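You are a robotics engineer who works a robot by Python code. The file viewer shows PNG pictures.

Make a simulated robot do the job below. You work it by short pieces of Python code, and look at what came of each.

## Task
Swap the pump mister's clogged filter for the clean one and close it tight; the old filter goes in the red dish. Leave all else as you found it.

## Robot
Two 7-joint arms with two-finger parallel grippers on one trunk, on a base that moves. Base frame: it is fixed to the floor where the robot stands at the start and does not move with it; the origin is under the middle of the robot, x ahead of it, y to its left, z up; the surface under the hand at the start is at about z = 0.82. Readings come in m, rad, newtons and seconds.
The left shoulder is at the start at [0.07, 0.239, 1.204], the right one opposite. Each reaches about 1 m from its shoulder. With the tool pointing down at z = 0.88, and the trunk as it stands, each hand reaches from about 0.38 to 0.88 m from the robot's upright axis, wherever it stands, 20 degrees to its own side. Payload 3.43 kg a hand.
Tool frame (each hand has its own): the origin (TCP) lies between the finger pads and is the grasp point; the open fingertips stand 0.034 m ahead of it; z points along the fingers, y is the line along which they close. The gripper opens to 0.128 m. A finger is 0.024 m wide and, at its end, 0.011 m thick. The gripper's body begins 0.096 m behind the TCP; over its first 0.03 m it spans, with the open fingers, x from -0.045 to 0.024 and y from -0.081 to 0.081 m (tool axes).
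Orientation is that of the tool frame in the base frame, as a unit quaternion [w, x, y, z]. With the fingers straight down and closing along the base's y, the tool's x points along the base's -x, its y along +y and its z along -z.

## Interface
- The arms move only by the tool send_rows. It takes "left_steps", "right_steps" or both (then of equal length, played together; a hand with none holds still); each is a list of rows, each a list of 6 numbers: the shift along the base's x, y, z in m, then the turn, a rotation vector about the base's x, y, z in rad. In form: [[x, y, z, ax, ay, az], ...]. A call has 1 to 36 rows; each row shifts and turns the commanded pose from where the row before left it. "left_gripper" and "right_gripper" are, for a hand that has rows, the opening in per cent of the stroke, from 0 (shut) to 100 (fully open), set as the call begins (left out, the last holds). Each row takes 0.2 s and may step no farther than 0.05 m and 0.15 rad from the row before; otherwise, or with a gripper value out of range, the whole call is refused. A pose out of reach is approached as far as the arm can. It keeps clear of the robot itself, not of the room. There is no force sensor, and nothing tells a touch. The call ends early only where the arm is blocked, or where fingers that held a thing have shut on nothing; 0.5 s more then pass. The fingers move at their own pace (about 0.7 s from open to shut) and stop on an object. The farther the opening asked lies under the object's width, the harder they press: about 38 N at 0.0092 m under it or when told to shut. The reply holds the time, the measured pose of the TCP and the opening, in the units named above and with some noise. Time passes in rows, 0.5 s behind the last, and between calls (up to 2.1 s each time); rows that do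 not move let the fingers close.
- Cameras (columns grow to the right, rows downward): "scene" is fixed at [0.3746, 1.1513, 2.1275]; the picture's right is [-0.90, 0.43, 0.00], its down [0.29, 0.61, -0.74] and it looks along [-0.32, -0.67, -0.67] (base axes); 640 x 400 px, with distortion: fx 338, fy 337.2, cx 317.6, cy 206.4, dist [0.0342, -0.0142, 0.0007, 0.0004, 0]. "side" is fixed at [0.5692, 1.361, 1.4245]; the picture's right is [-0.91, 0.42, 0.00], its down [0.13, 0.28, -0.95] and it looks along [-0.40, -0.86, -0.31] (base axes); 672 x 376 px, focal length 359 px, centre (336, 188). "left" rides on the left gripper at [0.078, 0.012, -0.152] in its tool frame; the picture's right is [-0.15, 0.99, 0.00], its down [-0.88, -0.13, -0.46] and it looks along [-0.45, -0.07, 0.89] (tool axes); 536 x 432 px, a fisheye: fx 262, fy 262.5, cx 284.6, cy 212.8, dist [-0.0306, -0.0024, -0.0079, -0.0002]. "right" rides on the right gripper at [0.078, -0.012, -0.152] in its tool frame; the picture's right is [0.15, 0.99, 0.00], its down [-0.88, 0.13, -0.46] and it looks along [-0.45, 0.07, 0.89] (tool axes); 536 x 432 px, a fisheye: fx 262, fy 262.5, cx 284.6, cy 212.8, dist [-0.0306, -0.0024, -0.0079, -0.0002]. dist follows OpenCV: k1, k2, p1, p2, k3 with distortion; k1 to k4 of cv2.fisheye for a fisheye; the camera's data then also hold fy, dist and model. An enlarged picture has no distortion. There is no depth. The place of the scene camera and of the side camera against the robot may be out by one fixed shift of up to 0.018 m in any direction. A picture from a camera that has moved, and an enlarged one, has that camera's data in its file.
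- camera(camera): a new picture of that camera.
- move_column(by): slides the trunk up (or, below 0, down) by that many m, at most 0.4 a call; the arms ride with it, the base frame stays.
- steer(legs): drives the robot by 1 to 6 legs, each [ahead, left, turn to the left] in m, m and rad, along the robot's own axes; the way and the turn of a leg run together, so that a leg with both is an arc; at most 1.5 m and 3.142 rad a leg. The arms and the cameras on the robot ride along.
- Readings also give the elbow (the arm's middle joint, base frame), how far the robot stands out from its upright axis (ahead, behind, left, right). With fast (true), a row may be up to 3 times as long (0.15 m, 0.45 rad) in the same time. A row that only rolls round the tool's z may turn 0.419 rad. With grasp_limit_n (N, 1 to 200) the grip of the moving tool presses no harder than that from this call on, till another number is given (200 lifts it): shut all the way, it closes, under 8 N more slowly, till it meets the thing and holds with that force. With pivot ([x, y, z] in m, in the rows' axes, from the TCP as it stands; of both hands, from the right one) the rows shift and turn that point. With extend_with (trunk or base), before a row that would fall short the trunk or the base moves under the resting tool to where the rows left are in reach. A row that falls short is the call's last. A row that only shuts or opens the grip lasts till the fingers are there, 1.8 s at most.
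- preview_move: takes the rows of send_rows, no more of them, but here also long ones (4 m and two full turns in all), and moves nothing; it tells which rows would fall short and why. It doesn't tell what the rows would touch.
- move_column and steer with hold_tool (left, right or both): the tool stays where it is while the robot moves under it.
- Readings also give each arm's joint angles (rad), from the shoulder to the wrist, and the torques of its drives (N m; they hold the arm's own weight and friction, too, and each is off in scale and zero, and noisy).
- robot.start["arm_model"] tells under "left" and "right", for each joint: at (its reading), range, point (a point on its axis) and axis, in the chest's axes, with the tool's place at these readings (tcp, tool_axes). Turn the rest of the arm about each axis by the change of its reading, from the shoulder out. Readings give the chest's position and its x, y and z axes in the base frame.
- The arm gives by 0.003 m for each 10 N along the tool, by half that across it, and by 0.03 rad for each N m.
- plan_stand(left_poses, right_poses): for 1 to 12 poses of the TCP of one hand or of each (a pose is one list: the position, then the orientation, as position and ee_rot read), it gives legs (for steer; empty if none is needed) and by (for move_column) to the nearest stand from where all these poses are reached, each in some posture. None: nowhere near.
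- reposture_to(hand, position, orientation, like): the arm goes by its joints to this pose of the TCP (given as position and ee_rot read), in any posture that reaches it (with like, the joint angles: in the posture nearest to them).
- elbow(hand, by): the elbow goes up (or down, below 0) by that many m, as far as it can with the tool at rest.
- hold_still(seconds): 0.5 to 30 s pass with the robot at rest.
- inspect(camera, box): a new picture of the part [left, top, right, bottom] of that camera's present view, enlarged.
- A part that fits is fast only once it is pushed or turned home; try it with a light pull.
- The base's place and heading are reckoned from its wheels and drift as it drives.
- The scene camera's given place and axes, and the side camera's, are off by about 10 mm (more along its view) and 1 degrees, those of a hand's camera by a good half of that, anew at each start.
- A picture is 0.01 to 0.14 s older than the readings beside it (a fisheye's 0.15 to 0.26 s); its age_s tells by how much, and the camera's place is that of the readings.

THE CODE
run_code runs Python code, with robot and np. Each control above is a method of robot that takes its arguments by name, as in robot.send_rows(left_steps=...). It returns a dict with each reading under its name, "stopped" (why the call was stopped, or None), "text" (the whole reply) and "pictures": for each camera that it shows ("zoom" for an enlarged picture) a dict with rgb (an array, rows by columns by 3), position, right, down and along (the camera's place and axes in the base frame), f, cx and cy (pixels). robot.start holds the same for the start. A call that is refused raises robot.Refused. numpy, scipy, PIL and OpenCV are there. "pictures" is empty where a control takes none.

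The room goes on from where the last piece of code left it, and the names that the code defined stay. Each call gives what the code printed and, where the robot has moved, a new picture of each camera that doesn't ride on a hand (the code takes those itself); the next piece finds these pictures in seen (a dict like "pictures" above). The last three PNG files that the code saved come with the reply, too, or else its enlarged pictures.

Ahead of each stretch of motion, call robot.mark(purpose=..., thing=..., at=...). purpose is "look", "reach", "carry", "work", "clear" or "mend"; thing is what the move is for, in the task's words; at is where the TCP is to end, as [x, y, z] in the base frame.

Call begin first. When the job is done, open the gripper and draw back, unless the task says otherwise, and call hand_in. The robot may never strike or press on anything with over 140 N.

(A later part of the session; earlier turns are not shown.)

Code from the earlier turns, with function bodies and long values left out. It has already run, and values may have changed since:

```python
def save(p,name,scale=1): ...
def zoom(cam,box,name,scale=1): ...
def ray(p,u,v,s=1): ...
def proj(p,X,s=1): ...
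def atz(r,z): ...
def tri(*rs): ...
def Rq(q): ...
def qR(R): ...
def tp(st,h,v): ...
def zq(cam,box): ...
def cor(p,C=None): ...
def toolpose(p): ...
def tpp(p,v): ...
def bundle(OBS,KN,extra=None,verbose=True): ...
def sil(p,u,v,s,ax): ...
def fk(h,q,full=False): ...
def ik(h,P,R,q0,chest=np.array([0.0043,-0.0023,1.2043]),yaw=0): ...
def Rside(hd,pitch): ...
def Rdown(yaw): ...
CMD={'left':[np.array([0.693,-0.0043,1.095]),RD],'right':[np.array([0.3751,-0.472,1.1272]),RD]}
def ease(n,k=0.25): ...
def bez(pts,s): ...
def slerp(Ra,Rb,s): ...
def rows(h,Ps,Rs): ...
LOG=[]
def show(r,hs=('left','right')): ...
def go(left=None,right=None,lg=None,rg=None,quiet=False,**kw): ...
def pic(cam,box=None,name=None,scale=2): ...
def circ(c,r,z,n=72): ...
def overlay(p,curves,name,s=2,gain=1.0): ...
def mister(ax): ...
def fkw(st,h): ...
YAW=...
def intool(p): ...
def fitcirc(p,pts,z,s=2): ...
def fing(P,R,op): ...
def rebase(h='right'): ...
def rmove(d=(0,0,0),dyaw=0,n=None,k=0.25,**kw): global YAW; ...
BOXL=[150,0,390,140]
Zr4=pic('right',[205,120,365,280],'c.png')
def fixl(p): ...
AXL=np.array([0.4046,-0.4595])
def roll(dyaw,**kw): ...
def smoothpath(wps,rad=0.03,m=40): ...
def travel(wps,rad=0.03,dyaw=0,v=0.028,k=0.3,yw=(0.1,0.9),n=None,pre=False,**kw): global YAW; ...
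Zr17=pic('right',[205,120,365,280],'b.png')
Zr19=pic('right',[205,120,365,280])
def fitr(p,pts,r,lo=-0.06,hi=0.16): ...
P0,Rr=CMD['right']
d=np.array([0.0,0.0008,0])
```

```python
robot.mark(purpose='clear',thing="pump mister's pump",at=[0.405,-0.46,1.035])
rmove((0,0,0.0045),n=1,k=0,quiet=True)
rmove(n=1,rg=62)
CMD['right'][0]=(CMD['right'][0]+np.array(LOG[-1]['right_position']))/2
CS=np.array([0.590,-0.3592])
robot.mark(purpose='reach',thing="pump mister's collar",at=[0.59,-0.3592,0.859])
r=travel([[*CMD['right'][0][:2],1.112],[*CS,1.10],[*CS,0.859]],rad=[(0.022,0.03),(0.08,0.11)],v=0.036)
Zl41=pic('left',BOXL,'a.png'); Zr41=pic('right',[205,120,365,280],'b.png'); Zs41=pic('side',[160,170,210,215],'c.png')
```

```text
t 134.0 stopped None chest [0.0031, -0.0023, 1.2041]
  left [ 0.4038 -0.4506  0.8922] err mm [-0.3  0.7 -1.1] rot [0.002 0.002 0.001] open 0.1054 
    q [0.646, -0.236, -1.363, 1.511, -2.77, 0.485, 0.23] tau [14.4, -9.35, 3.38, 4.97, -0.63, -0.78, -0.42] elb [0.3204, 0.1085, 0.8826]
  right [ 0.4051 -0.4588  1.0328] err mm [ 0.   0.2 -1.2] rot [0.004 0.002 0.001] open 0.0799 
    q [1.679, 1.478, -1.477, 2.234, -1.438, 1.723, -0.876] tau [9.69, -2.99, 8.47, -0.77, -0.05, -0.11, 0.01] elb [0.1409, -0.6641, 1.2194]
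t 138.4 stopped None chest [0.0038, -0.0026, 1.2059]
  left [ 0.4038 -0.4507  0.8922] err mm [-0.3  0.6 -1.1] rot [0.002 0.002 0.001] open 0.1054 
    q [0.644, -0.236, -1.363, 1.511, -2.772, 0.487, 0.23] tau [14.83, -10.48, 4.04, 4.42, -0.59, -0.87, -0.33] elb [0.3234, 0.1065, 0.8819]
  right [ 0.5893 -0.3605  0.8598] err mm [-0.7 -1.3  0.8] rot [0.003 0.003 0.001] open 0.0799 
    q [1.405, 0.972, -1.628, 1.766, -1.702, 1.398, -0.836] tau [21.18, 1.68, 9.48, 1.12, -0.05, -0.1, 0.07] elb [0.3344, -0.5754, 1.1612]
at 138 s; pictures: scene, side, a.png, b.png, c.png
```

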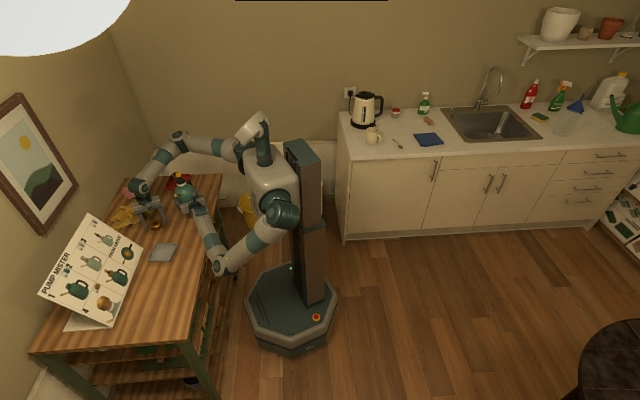

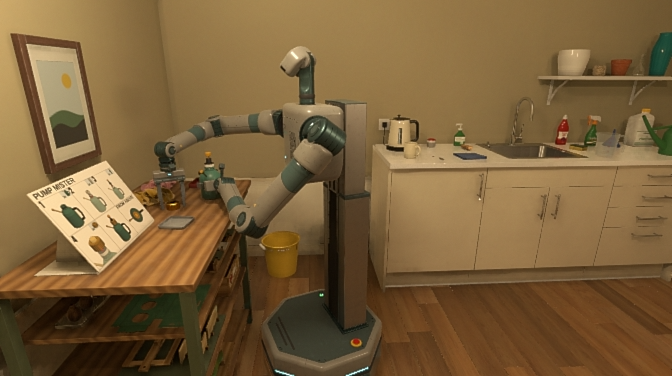

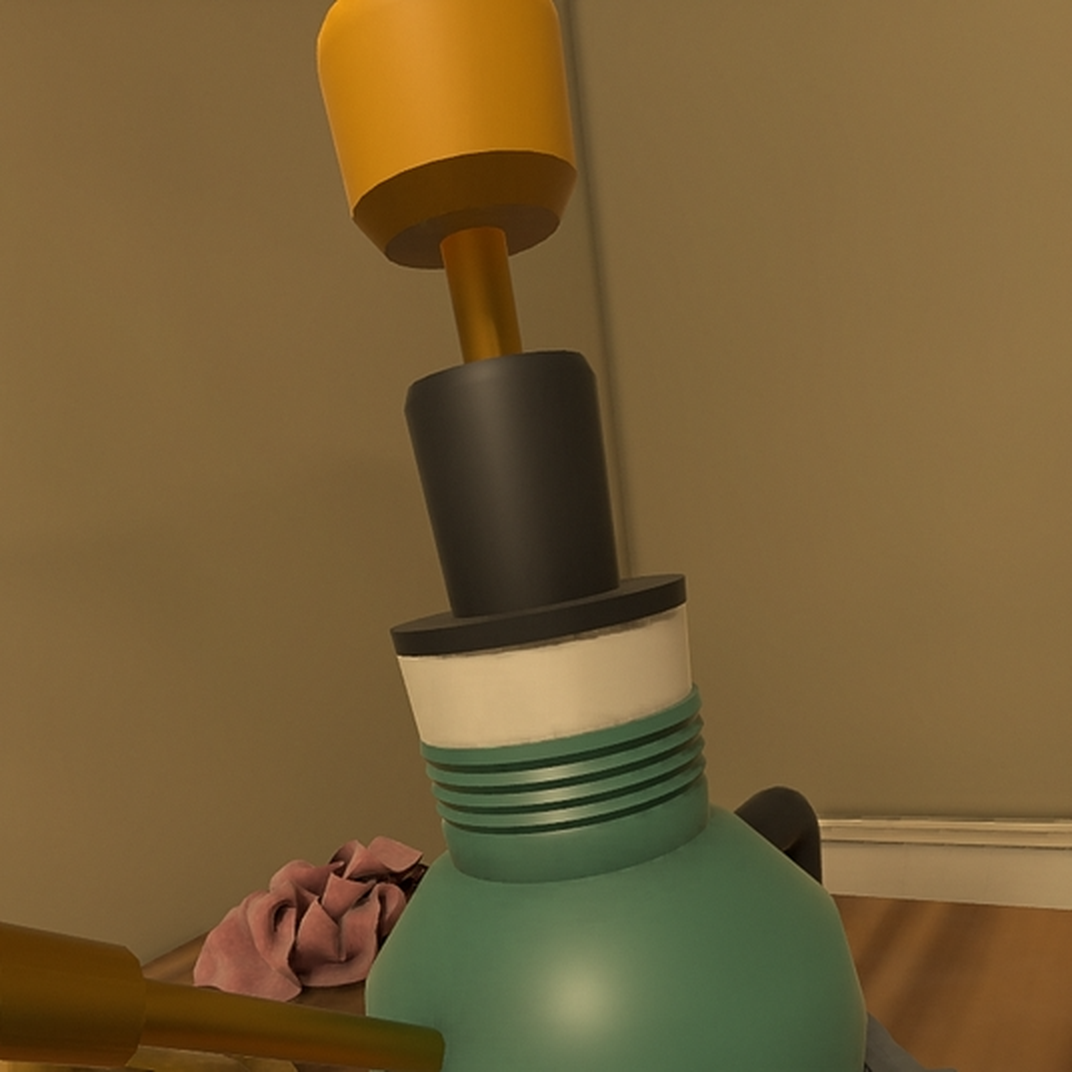

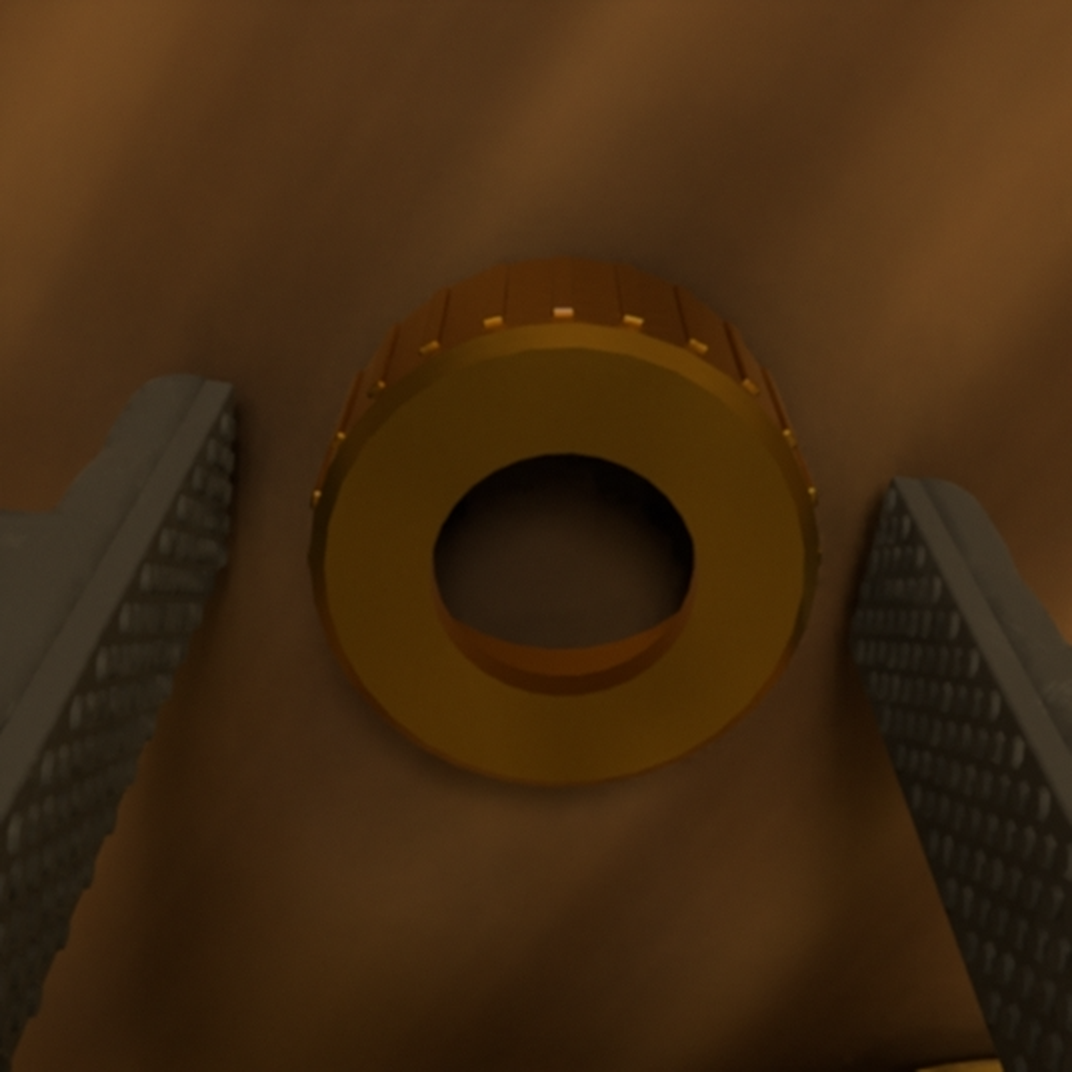

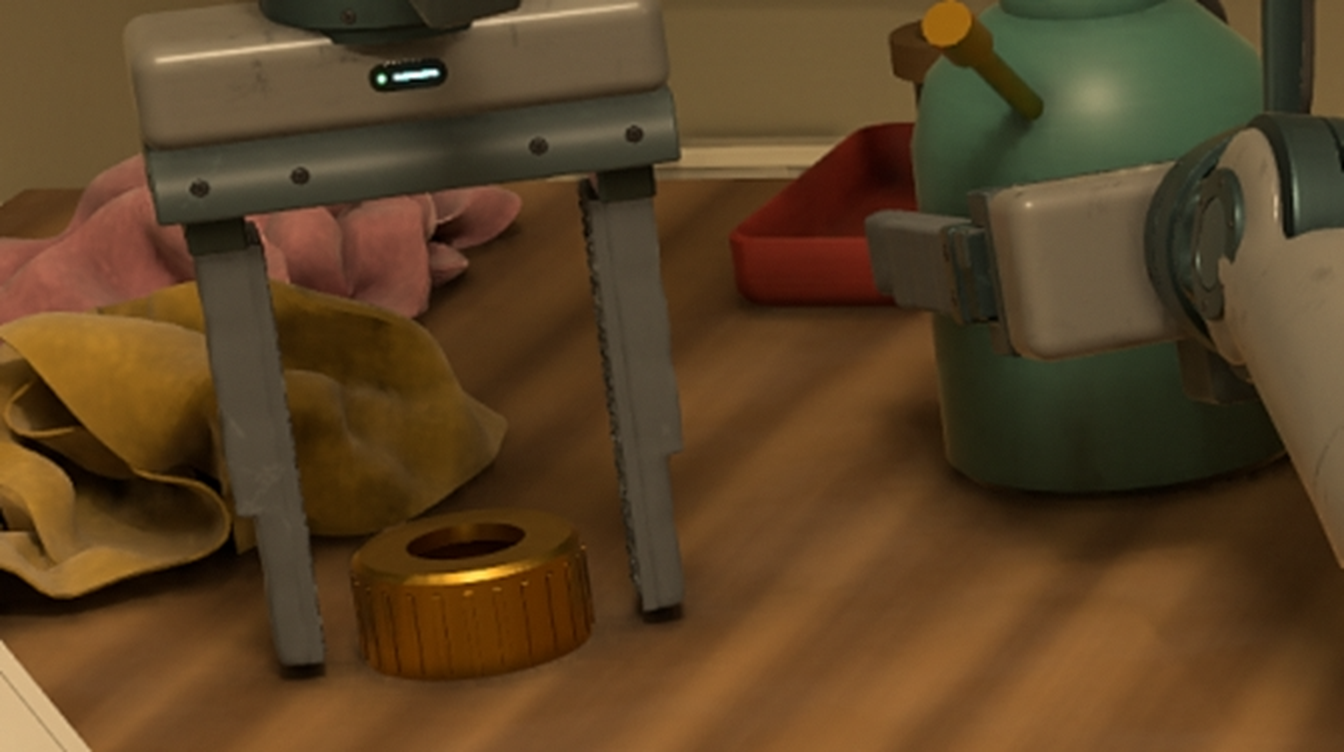

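```python
T=intool(Zr41)
pts=[(325,565),(804,565),(564,347),(564,782)]
print(fitr(T,pts,0.0266),fitr(intool(Zr17),[(330,525),(778,525),(554,322),(554,733)],0.0266),fitcirc(T,pts,0.0095),fitcirc(T,[(432,567),(695,567),(564,453),(564,695)],0.0095))
print('ref',fitcirc(intool(Zr4),[(310,600),(798,600),(554,383)],0.0085))
f=fitcirc(T,pts,0.0095)
d=CMD['right'][1].apply([*f[0],0.0005]); print(d); assert np.abs(d).max()<0.005
rebase()
rmove(d*0.85,n=2,k=0,rg=55,quiet=True)
rmove(n=1,rg=0)
Zr42=pic('right',[205,120,365,280],'b.png')
```

```text
[0.0023 0.0007 0.0116] [ 0.001  -0.0002  0.025 ] (array([0.0033, 0.0005]), np.float64(0.0263), np.float64(0.0)) (array([0.0033, 0.0004]), np.float64(0.0146), np.float64(0.0001))
ref (array([-0.001, -0.   ]), np.float64(0.0269), np.float64(0.0))
[ 0.0003  0.0033 -0.0005]
t 140.2 stopped None chest [0.0037, -0.0025, 1.2059]
  left [ 0.4038 -0.4507  0.8922] err mm [-0.3  0.6 -1.1] rot [ 0.002  0.002 -0.001] open 0.1054 
    q [0.644, -0.237, -1.363, 1.511, -2.772, 0.487, 0.23] tau [15.7, -10.01, 4.33, 4.9, -0.39, -0.84, -0.34] elb [0.3234, 0.1065, 0.8819]
  right [ 0.5909 -0.3565  0.8591] err mm [ 1.4  1.2 -0.3] rot [0.004 0.004 0.001] open 0.0573 
    q [1.403, 0.967, -1.627, 1.765, -1.702, 1.398, -0.831] tau [21.26, 2.09, 9.2, 0.82, -0.1, 0.07, 0.05] elb [0.3372, -0.5739, 1.1573]
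at 140 s; pictures: scene, side, b.png
```

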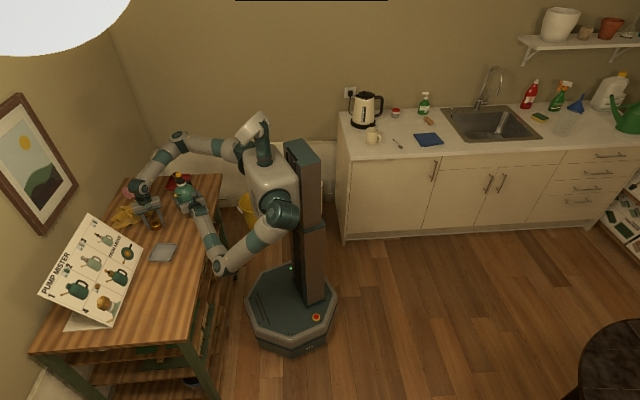

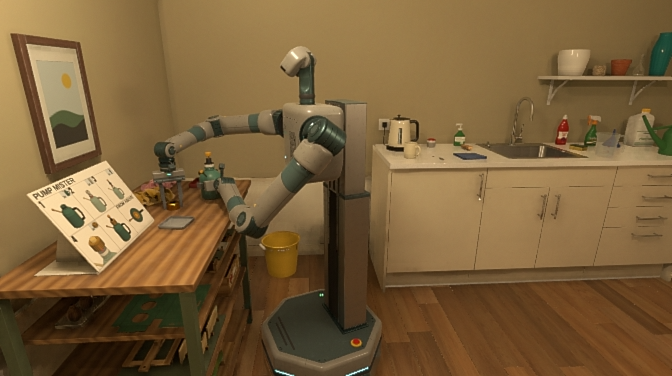

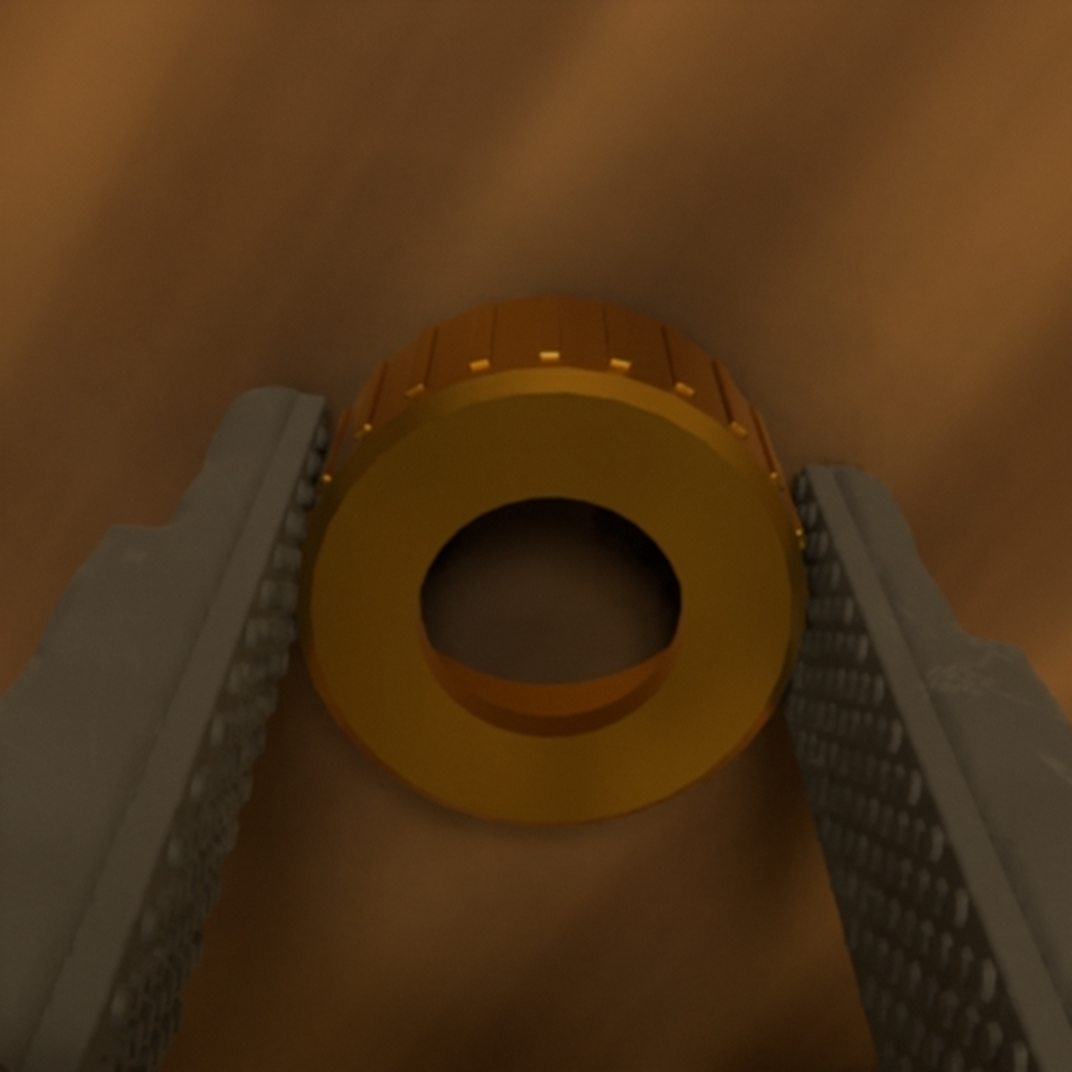

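```python
pts=[(311,605),(791,605),(551,392),(551,821)]
print(fitr(intool(Zr42),pts,0.0264),fitcirc(intool(Zr42),pts,0.009))
CMD['right'][0]=(CMD['right'][0]+np.array(LOG[-1]['right_position']))/2
RA=np.array([0.4038,-0.4609])
robot.mark(purpose='carry',thing="pump mister's collar",at=[0.404,-0.461,1.017])
r=travel([[*CMD['right'][0][:2],1.125],[*RA,1.115],[*RA,1.0655]],rad=[(0.12,0.08),(0.035,0.022)],dyaw=1.85,yw=(0.12,0.92),v=0.03,k=0.3)
print(YAW)
```

```text
[-0.0013 -0.0003  0.0082] (array([-0.0018, -0.0002]), np.float64(0.0265), np.float64(0.0))
t 145.2 stopped None chest [0.0038, -0.003, 1.2054]
  left [ 0.4038 -0.4508  0.8922] err mm [-0.3  0.5 -1.1] rot [ 0.002  0.002 -0.001] open 0.1054 
    q [0.644, -0.236, -1.363, 1.511, -2.77, 0.485, 0.229] tau [15.1, -11.15, 4.86, 5.82, -0.7, -0.51, -0.24] elb [0.3208, 0.1082, 0.8844]
  right [ 0.4043 -0.4604  1.0651] err mm [ 0.5  0.5 -0.4] rot [-0.     0.002 -0.   ] open 0.0573 
    q [1.702, 1.466, -1.403, 2.218, -1.379, 1.799, -2.717] tau [10.56, -2.62, 8.61, -1.33, -0.07, -0.09, 0.07] elb [0.1453, -0.6644, 1.2201]
0.35000000000000053
at 145 s; pictures: scene, side
```

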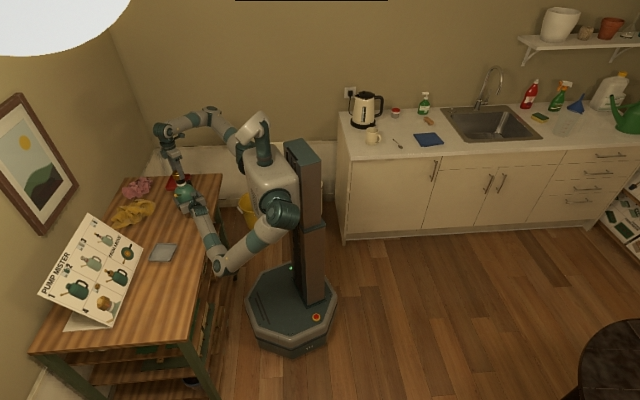

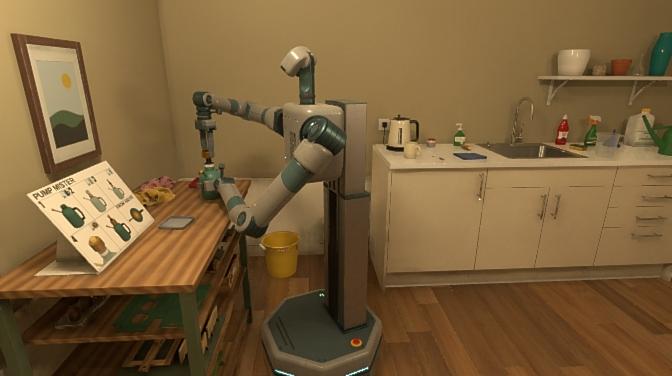

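```python
Zl43=pic('left',BOXL,'a.png'); Zr43=pic('right',[245,170,330,255],'b.png'); Zs43=pic('side',[185,140,235,185],'c.png')
```

```text
at 145 s; pictures: a.png, b.png, c.png
```

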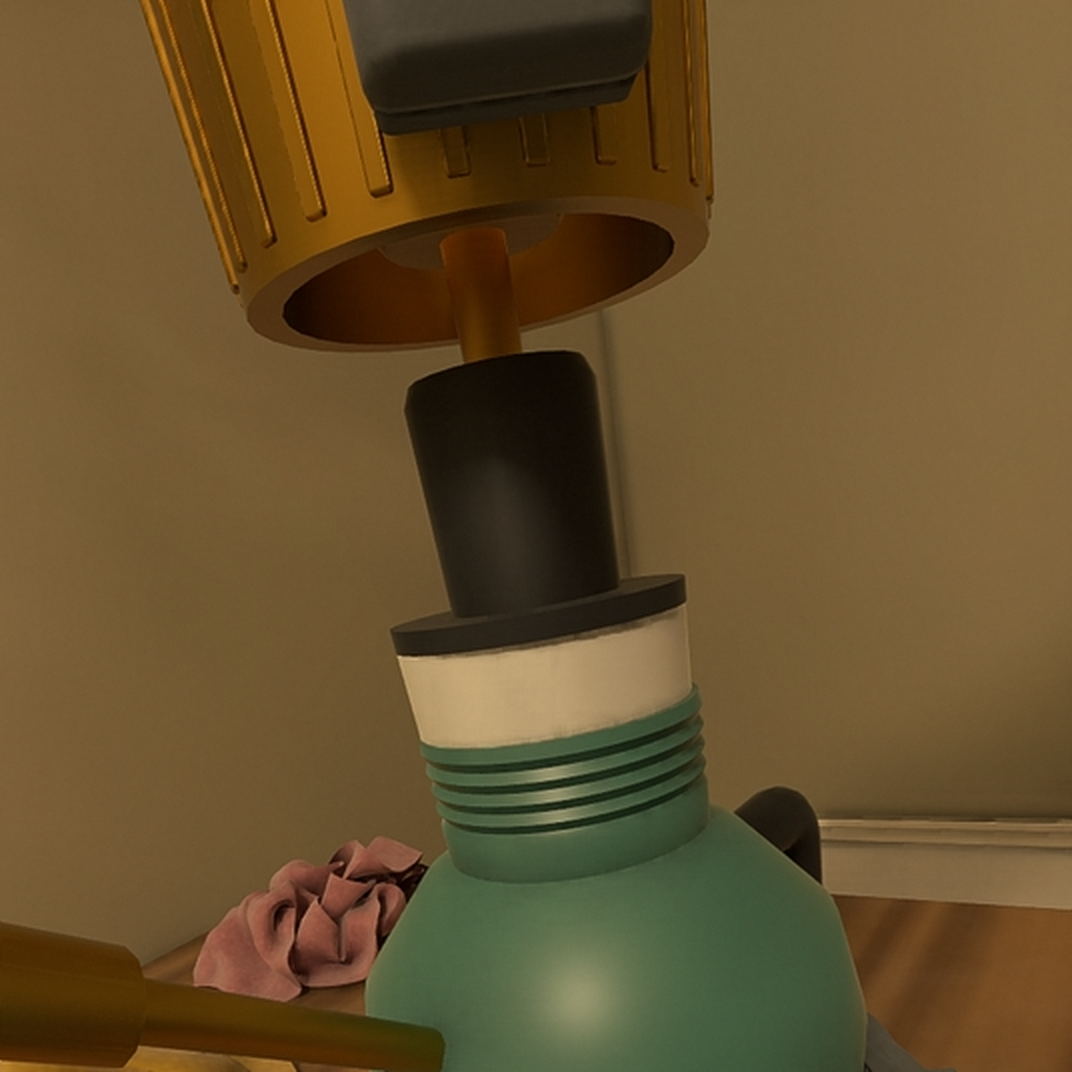

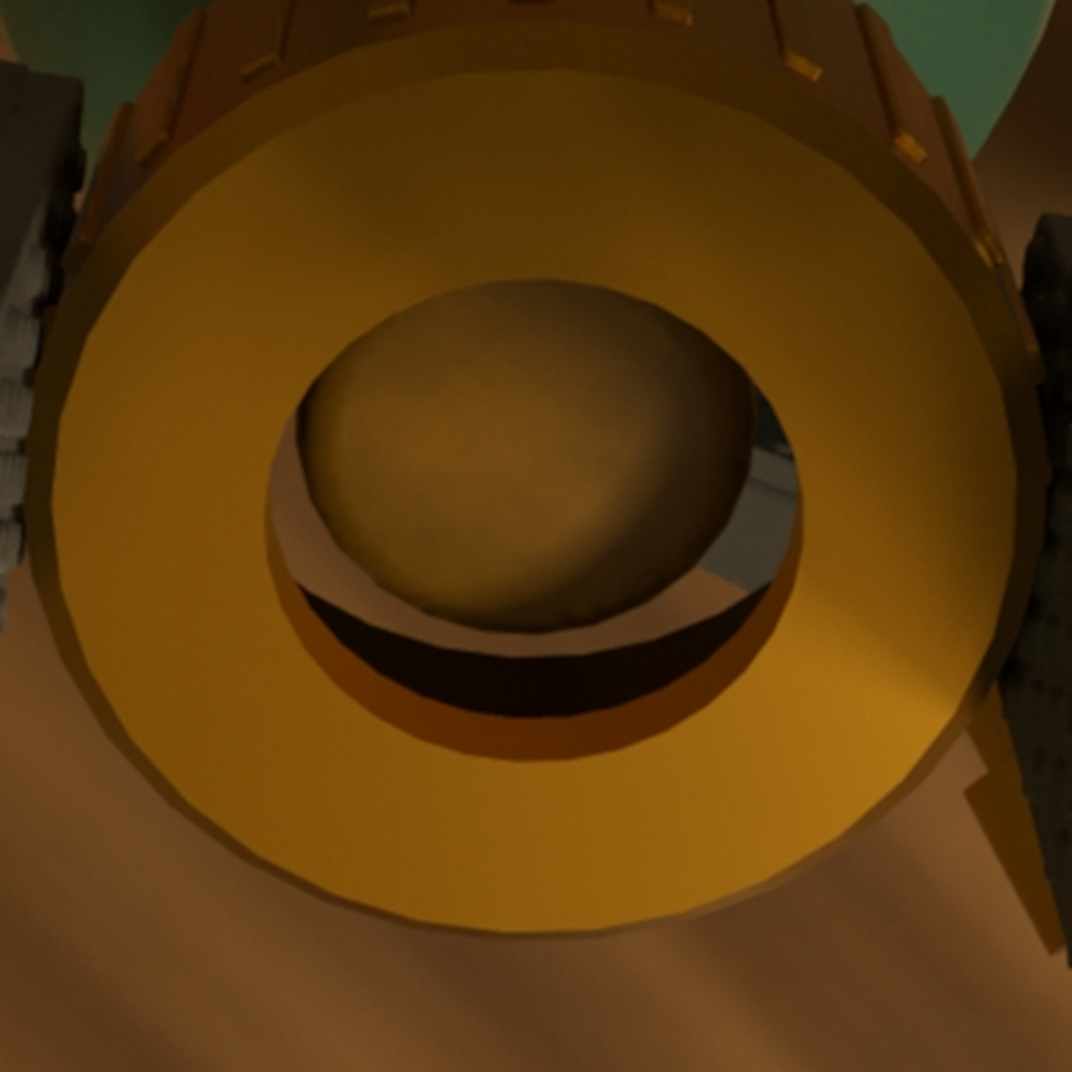

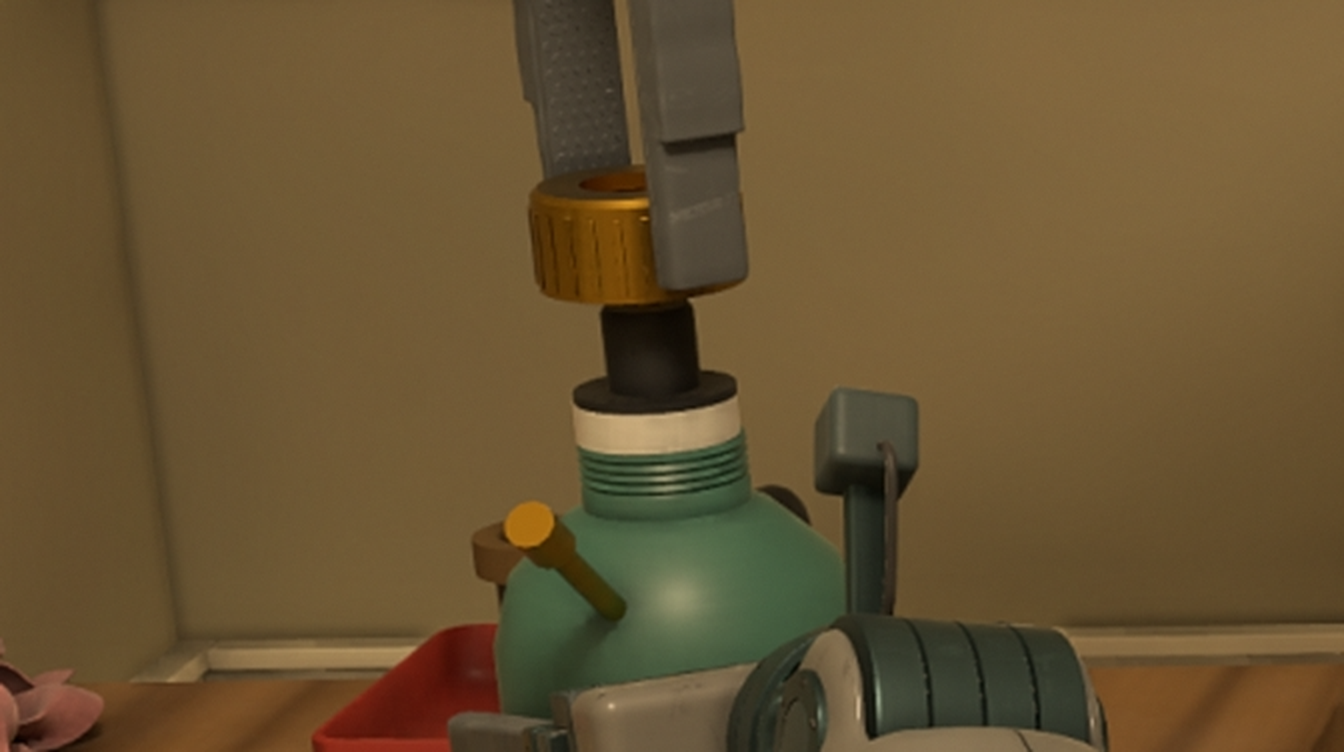

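```python
F=fixl(Zl43)
print('collar',sil(F,246,315,2,AXL),sil(F,709,230,2,AXL),'inner',sil(F,283,315,2,AXL),sil(F,675,243,2,AXL))
print('rod',sil(F,452,300,2,AXL),sil(F,514,290,2,AXL),'knob',sil(fixl(Zl41),352,215,2,AXL),sil(fixl(Zl41),577,175,2,AXL))
print('neck',sil(F,421,745,2,AXL),sil(F,700,695,2,AXL))
T=intool(Zr43)
print(fitcirc(T,[(264,510),(804,510),(535,278),(535,762)],0.0085),fitcirc(T,[(296,425),(753,425),(525,633),(375,582),(690,572)],0.0085+0.0125))
```

```text
collar (0.0294, 1.0254) (0.0277, 1.0253) inner (0.0252, 1.0251) (0.0236, 1.025)
rod (0.0046, 1.0245) (0.0033, 1.0244) knob (0.0142, 1.0324) (0.0128, 1.0322)
neck (0.0234, 0.9772) (0.023, 0.9771)
(array([-0.0016, -0.0003]), np.float64(0.0149), np.float64(0.0)) (array([-0.0017, -0.0007]), np.float64(0.0134), np.float64(0.0001))
at 145 s; pictures: none, as the robot has not moved
```

```python
P0,Rr=CMD['right']; d=np.array([-0.0002,-0.0004,0])
r=go(right=([P0+d+[0,0,-0.0015],P0+d+[0,0,-0.004],P0+d+[0,0,-0.007],P0+d+[0,0,-0.010],P0+d+[0,0,-0.013]],[Rr]*5))
Zl44=pic('left',BOXL,'a.png'); Zr44=pic('right',[245,170,330,255],'b.png')
```

```text
t 146.5 stopped None chest [0.0038, -0.003, 1.2054]
  left [ 0.4038 -0.4508  0.8922] err mm [-0.3  0.5 -1.1] rot [ 0.002  0.002 -0.001] open 0.1054 
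    q [0.644, -0.236, -1.363, 1.511, -2.77, 0.485, 0.229] tau [14.77, -9.93, 3.11, 5.21, -0.49, -0.68, -0.42] elb [0.3208, 0.1082, 0.8844]
  right [ 0.4041 -0.4597  1.052 ] err mm [ 0.5  1.6 -0.5] rot [-0.     0.002 -0.   ] open 0.0573 
    q [1.677, 1.473, -1.415, 2.225, -1.403, 1.772, -2.723] tau [10.17, -2.05, 8.53, -0.71, -0.06, -0.07, 0.02] elb [0.1421, -0.6629, 1.2178]
at 146 s; pictures: scene, side, a.png, b.png
```

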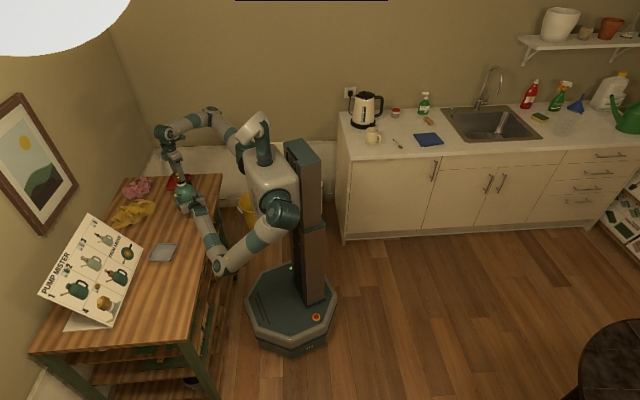

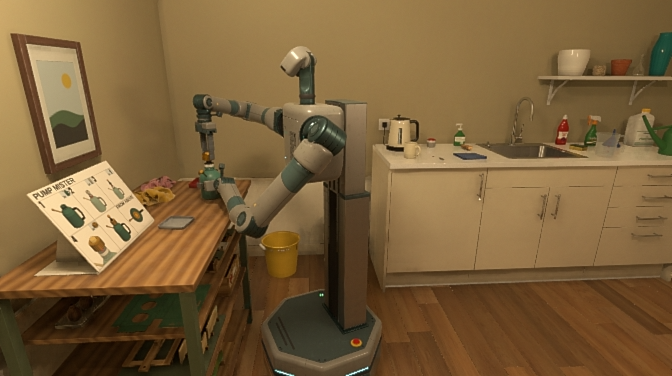

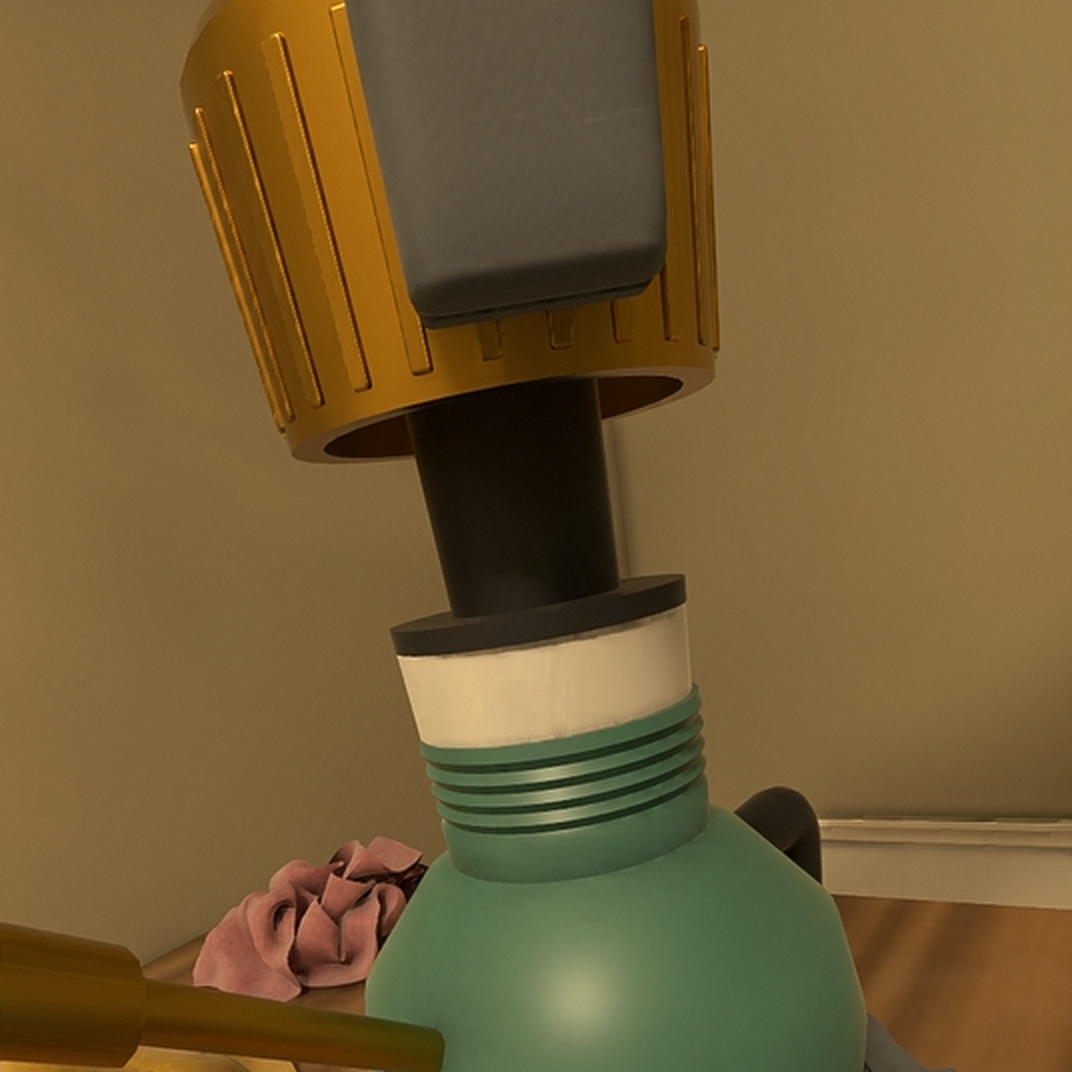

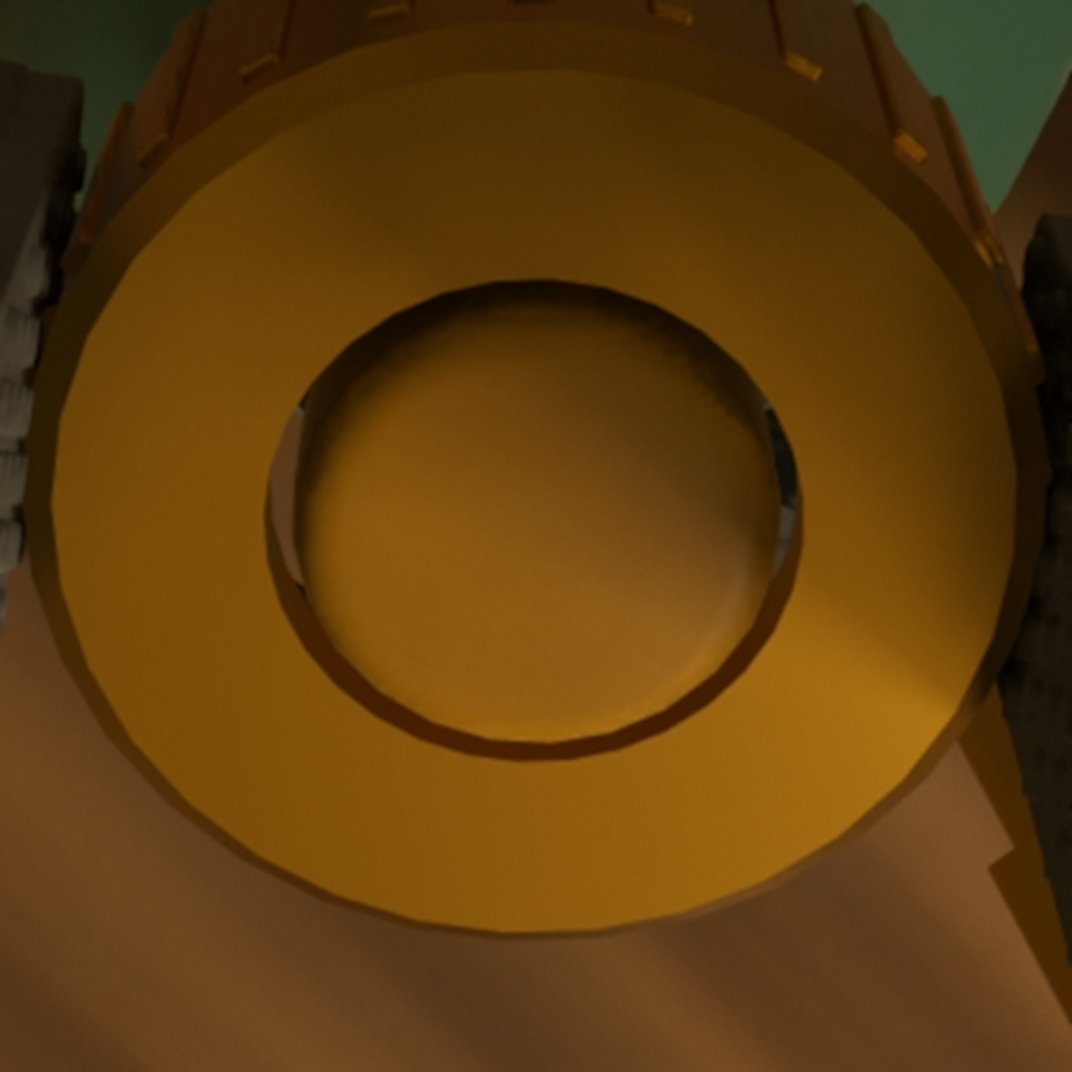

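```python
F=fixl(Zl44); print(sil(F,291,453,2,AXL),sil(F,715,375,2,AXL))
r=rmove((-0.0003,0,-0.029),n=10,k=0.2)
Zl45=pic('left',BOXL,'a.png'); Zr45=pic('right',[205,120,365,280],'b.png')
```

```text
(0.0292, 1.0131) (0.0276, 1.013)
t 148.7 stopped None chest [0.0038, -0.003, 1.2054]
  left [ 0.4038 -0.4507  0.8922] err mm [-0.3  0.6 -1.1] rot [ 0.002  0.002 -0.001] open 0.1054 
    q [0.644, -0.236, -1.363, 1.511, -2.77, 0.485, 0.229] tau [15.75, -9.12, 4.19, 4.58, -0.44, -0.77, -0.23] elb [0.3208, 0.1082, 0.8844]
  right [ 0.4037 -0.4628  1.0232] err mm [ 0.4 -1.5 -0.3] rot [-0.     0.002 -0.   ] open 0.0573 
    q [1.618, 1.489, -1.445, 2.239, -1.461, 1.705, -2.735] tau [9.86, -1.12, 8.2, -0.53, -0.06, -0.09, 0.04] elb [0.1375, -0.6623, 1.2146]
at 149 s; pictures: scene, side, a.png, b.png
```

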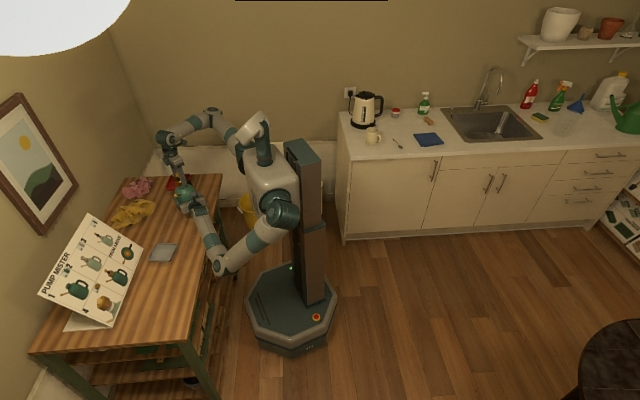

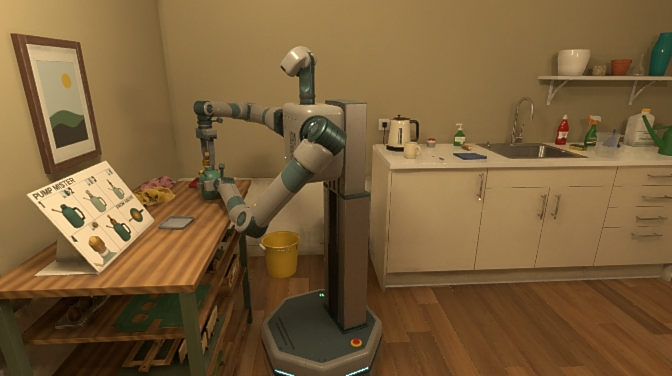

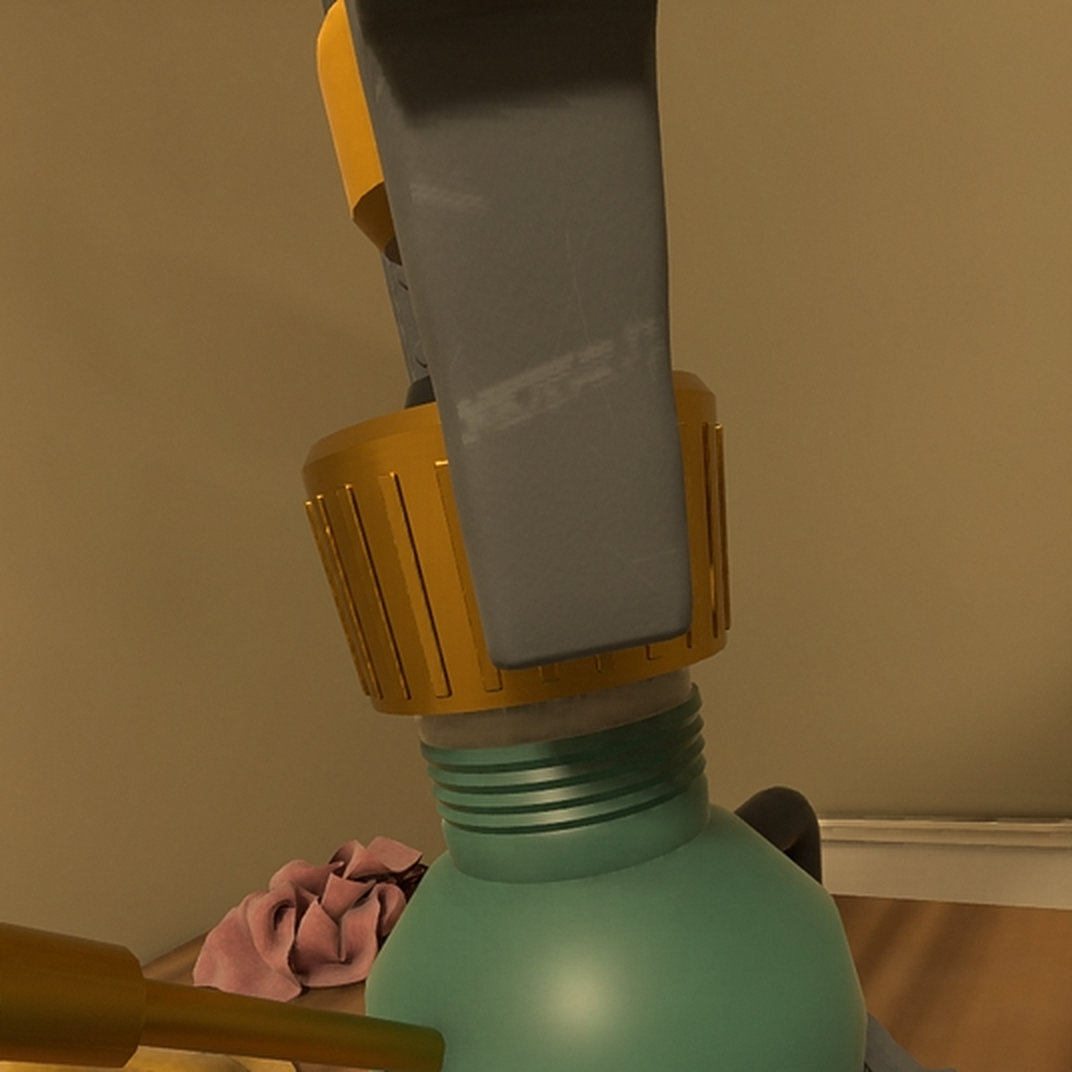

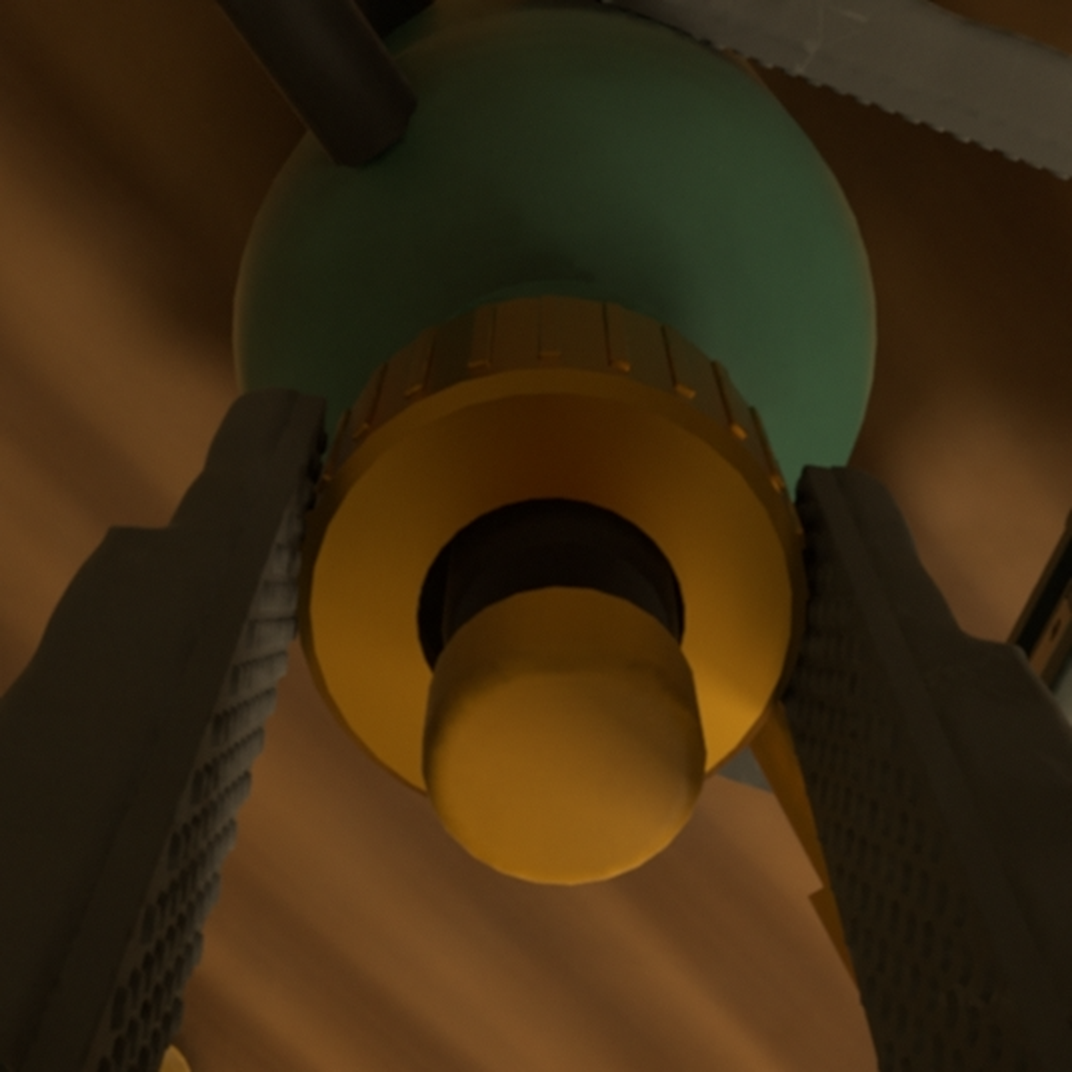

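```python
F=fixl(Zl45); a=sil(F,307,503,2,AXL); b=sil(F,721,426,2,AXL); print(a,b)
lat=(a[0]-b[0])/2-0.0002; h=(a[1]+b[1])/2-0.9926; print('lat',lat,'above home',h)
d=np.array([-0.343,0.939,0])*0.0009-lat*np.array([0.985,0.174,0]); print(d)
dz=h-0.009+0.002
P0,Rr=CMD['right']
r=go(right=([P0+d+[0,0,-dz*x] for x in (0.15,0.4,0.7,1.0)],[Rr]*4))
Zl46=pic('left',BOXL,'a.png'); Zr46=pic('right',[205,120,365,280],'b.png')
```

```text
(0.0292, 1.0081) (0.0281, 1.0081)
lat 0.00035000000000000016 above home 0.015499999999999958
[-0.0007  0.0008  0.    ]
t 149.7 stopped None chest [0.003, -0.0036, 1.206]
  left [ 0.4039 -0.4507  0.8922] err mm [-0.2  0.6 -1.1] rot [ 0.002  0.002 -0.001] open 0.1054 
    q [0.644, -0.236, -1.363, 1.508, -2.77, 0.482, 0.229] tau [14.81, -11.21, 3.59, 5.57, -0.38, -0.45, -0.29] elb [0.3209, 0.1053, 0.8822]
  right [ 0.4027 -0.4612  1.0176] err mm [ 0.1 -0.7  2.6] rot [-0.002  0.002 -0.   ] open 0.0573 
    q [1.606, 1.489, -1.45, 2.244, -1.475, 1.691, -2.73] tau [6.47, -2.28, 5.84, 0.04, 0.29, -0.54, 0.11] elb [0.1375, -0.6623, 1.2146]
at 150 s; pictures: scene, side, a.png, b.png
```

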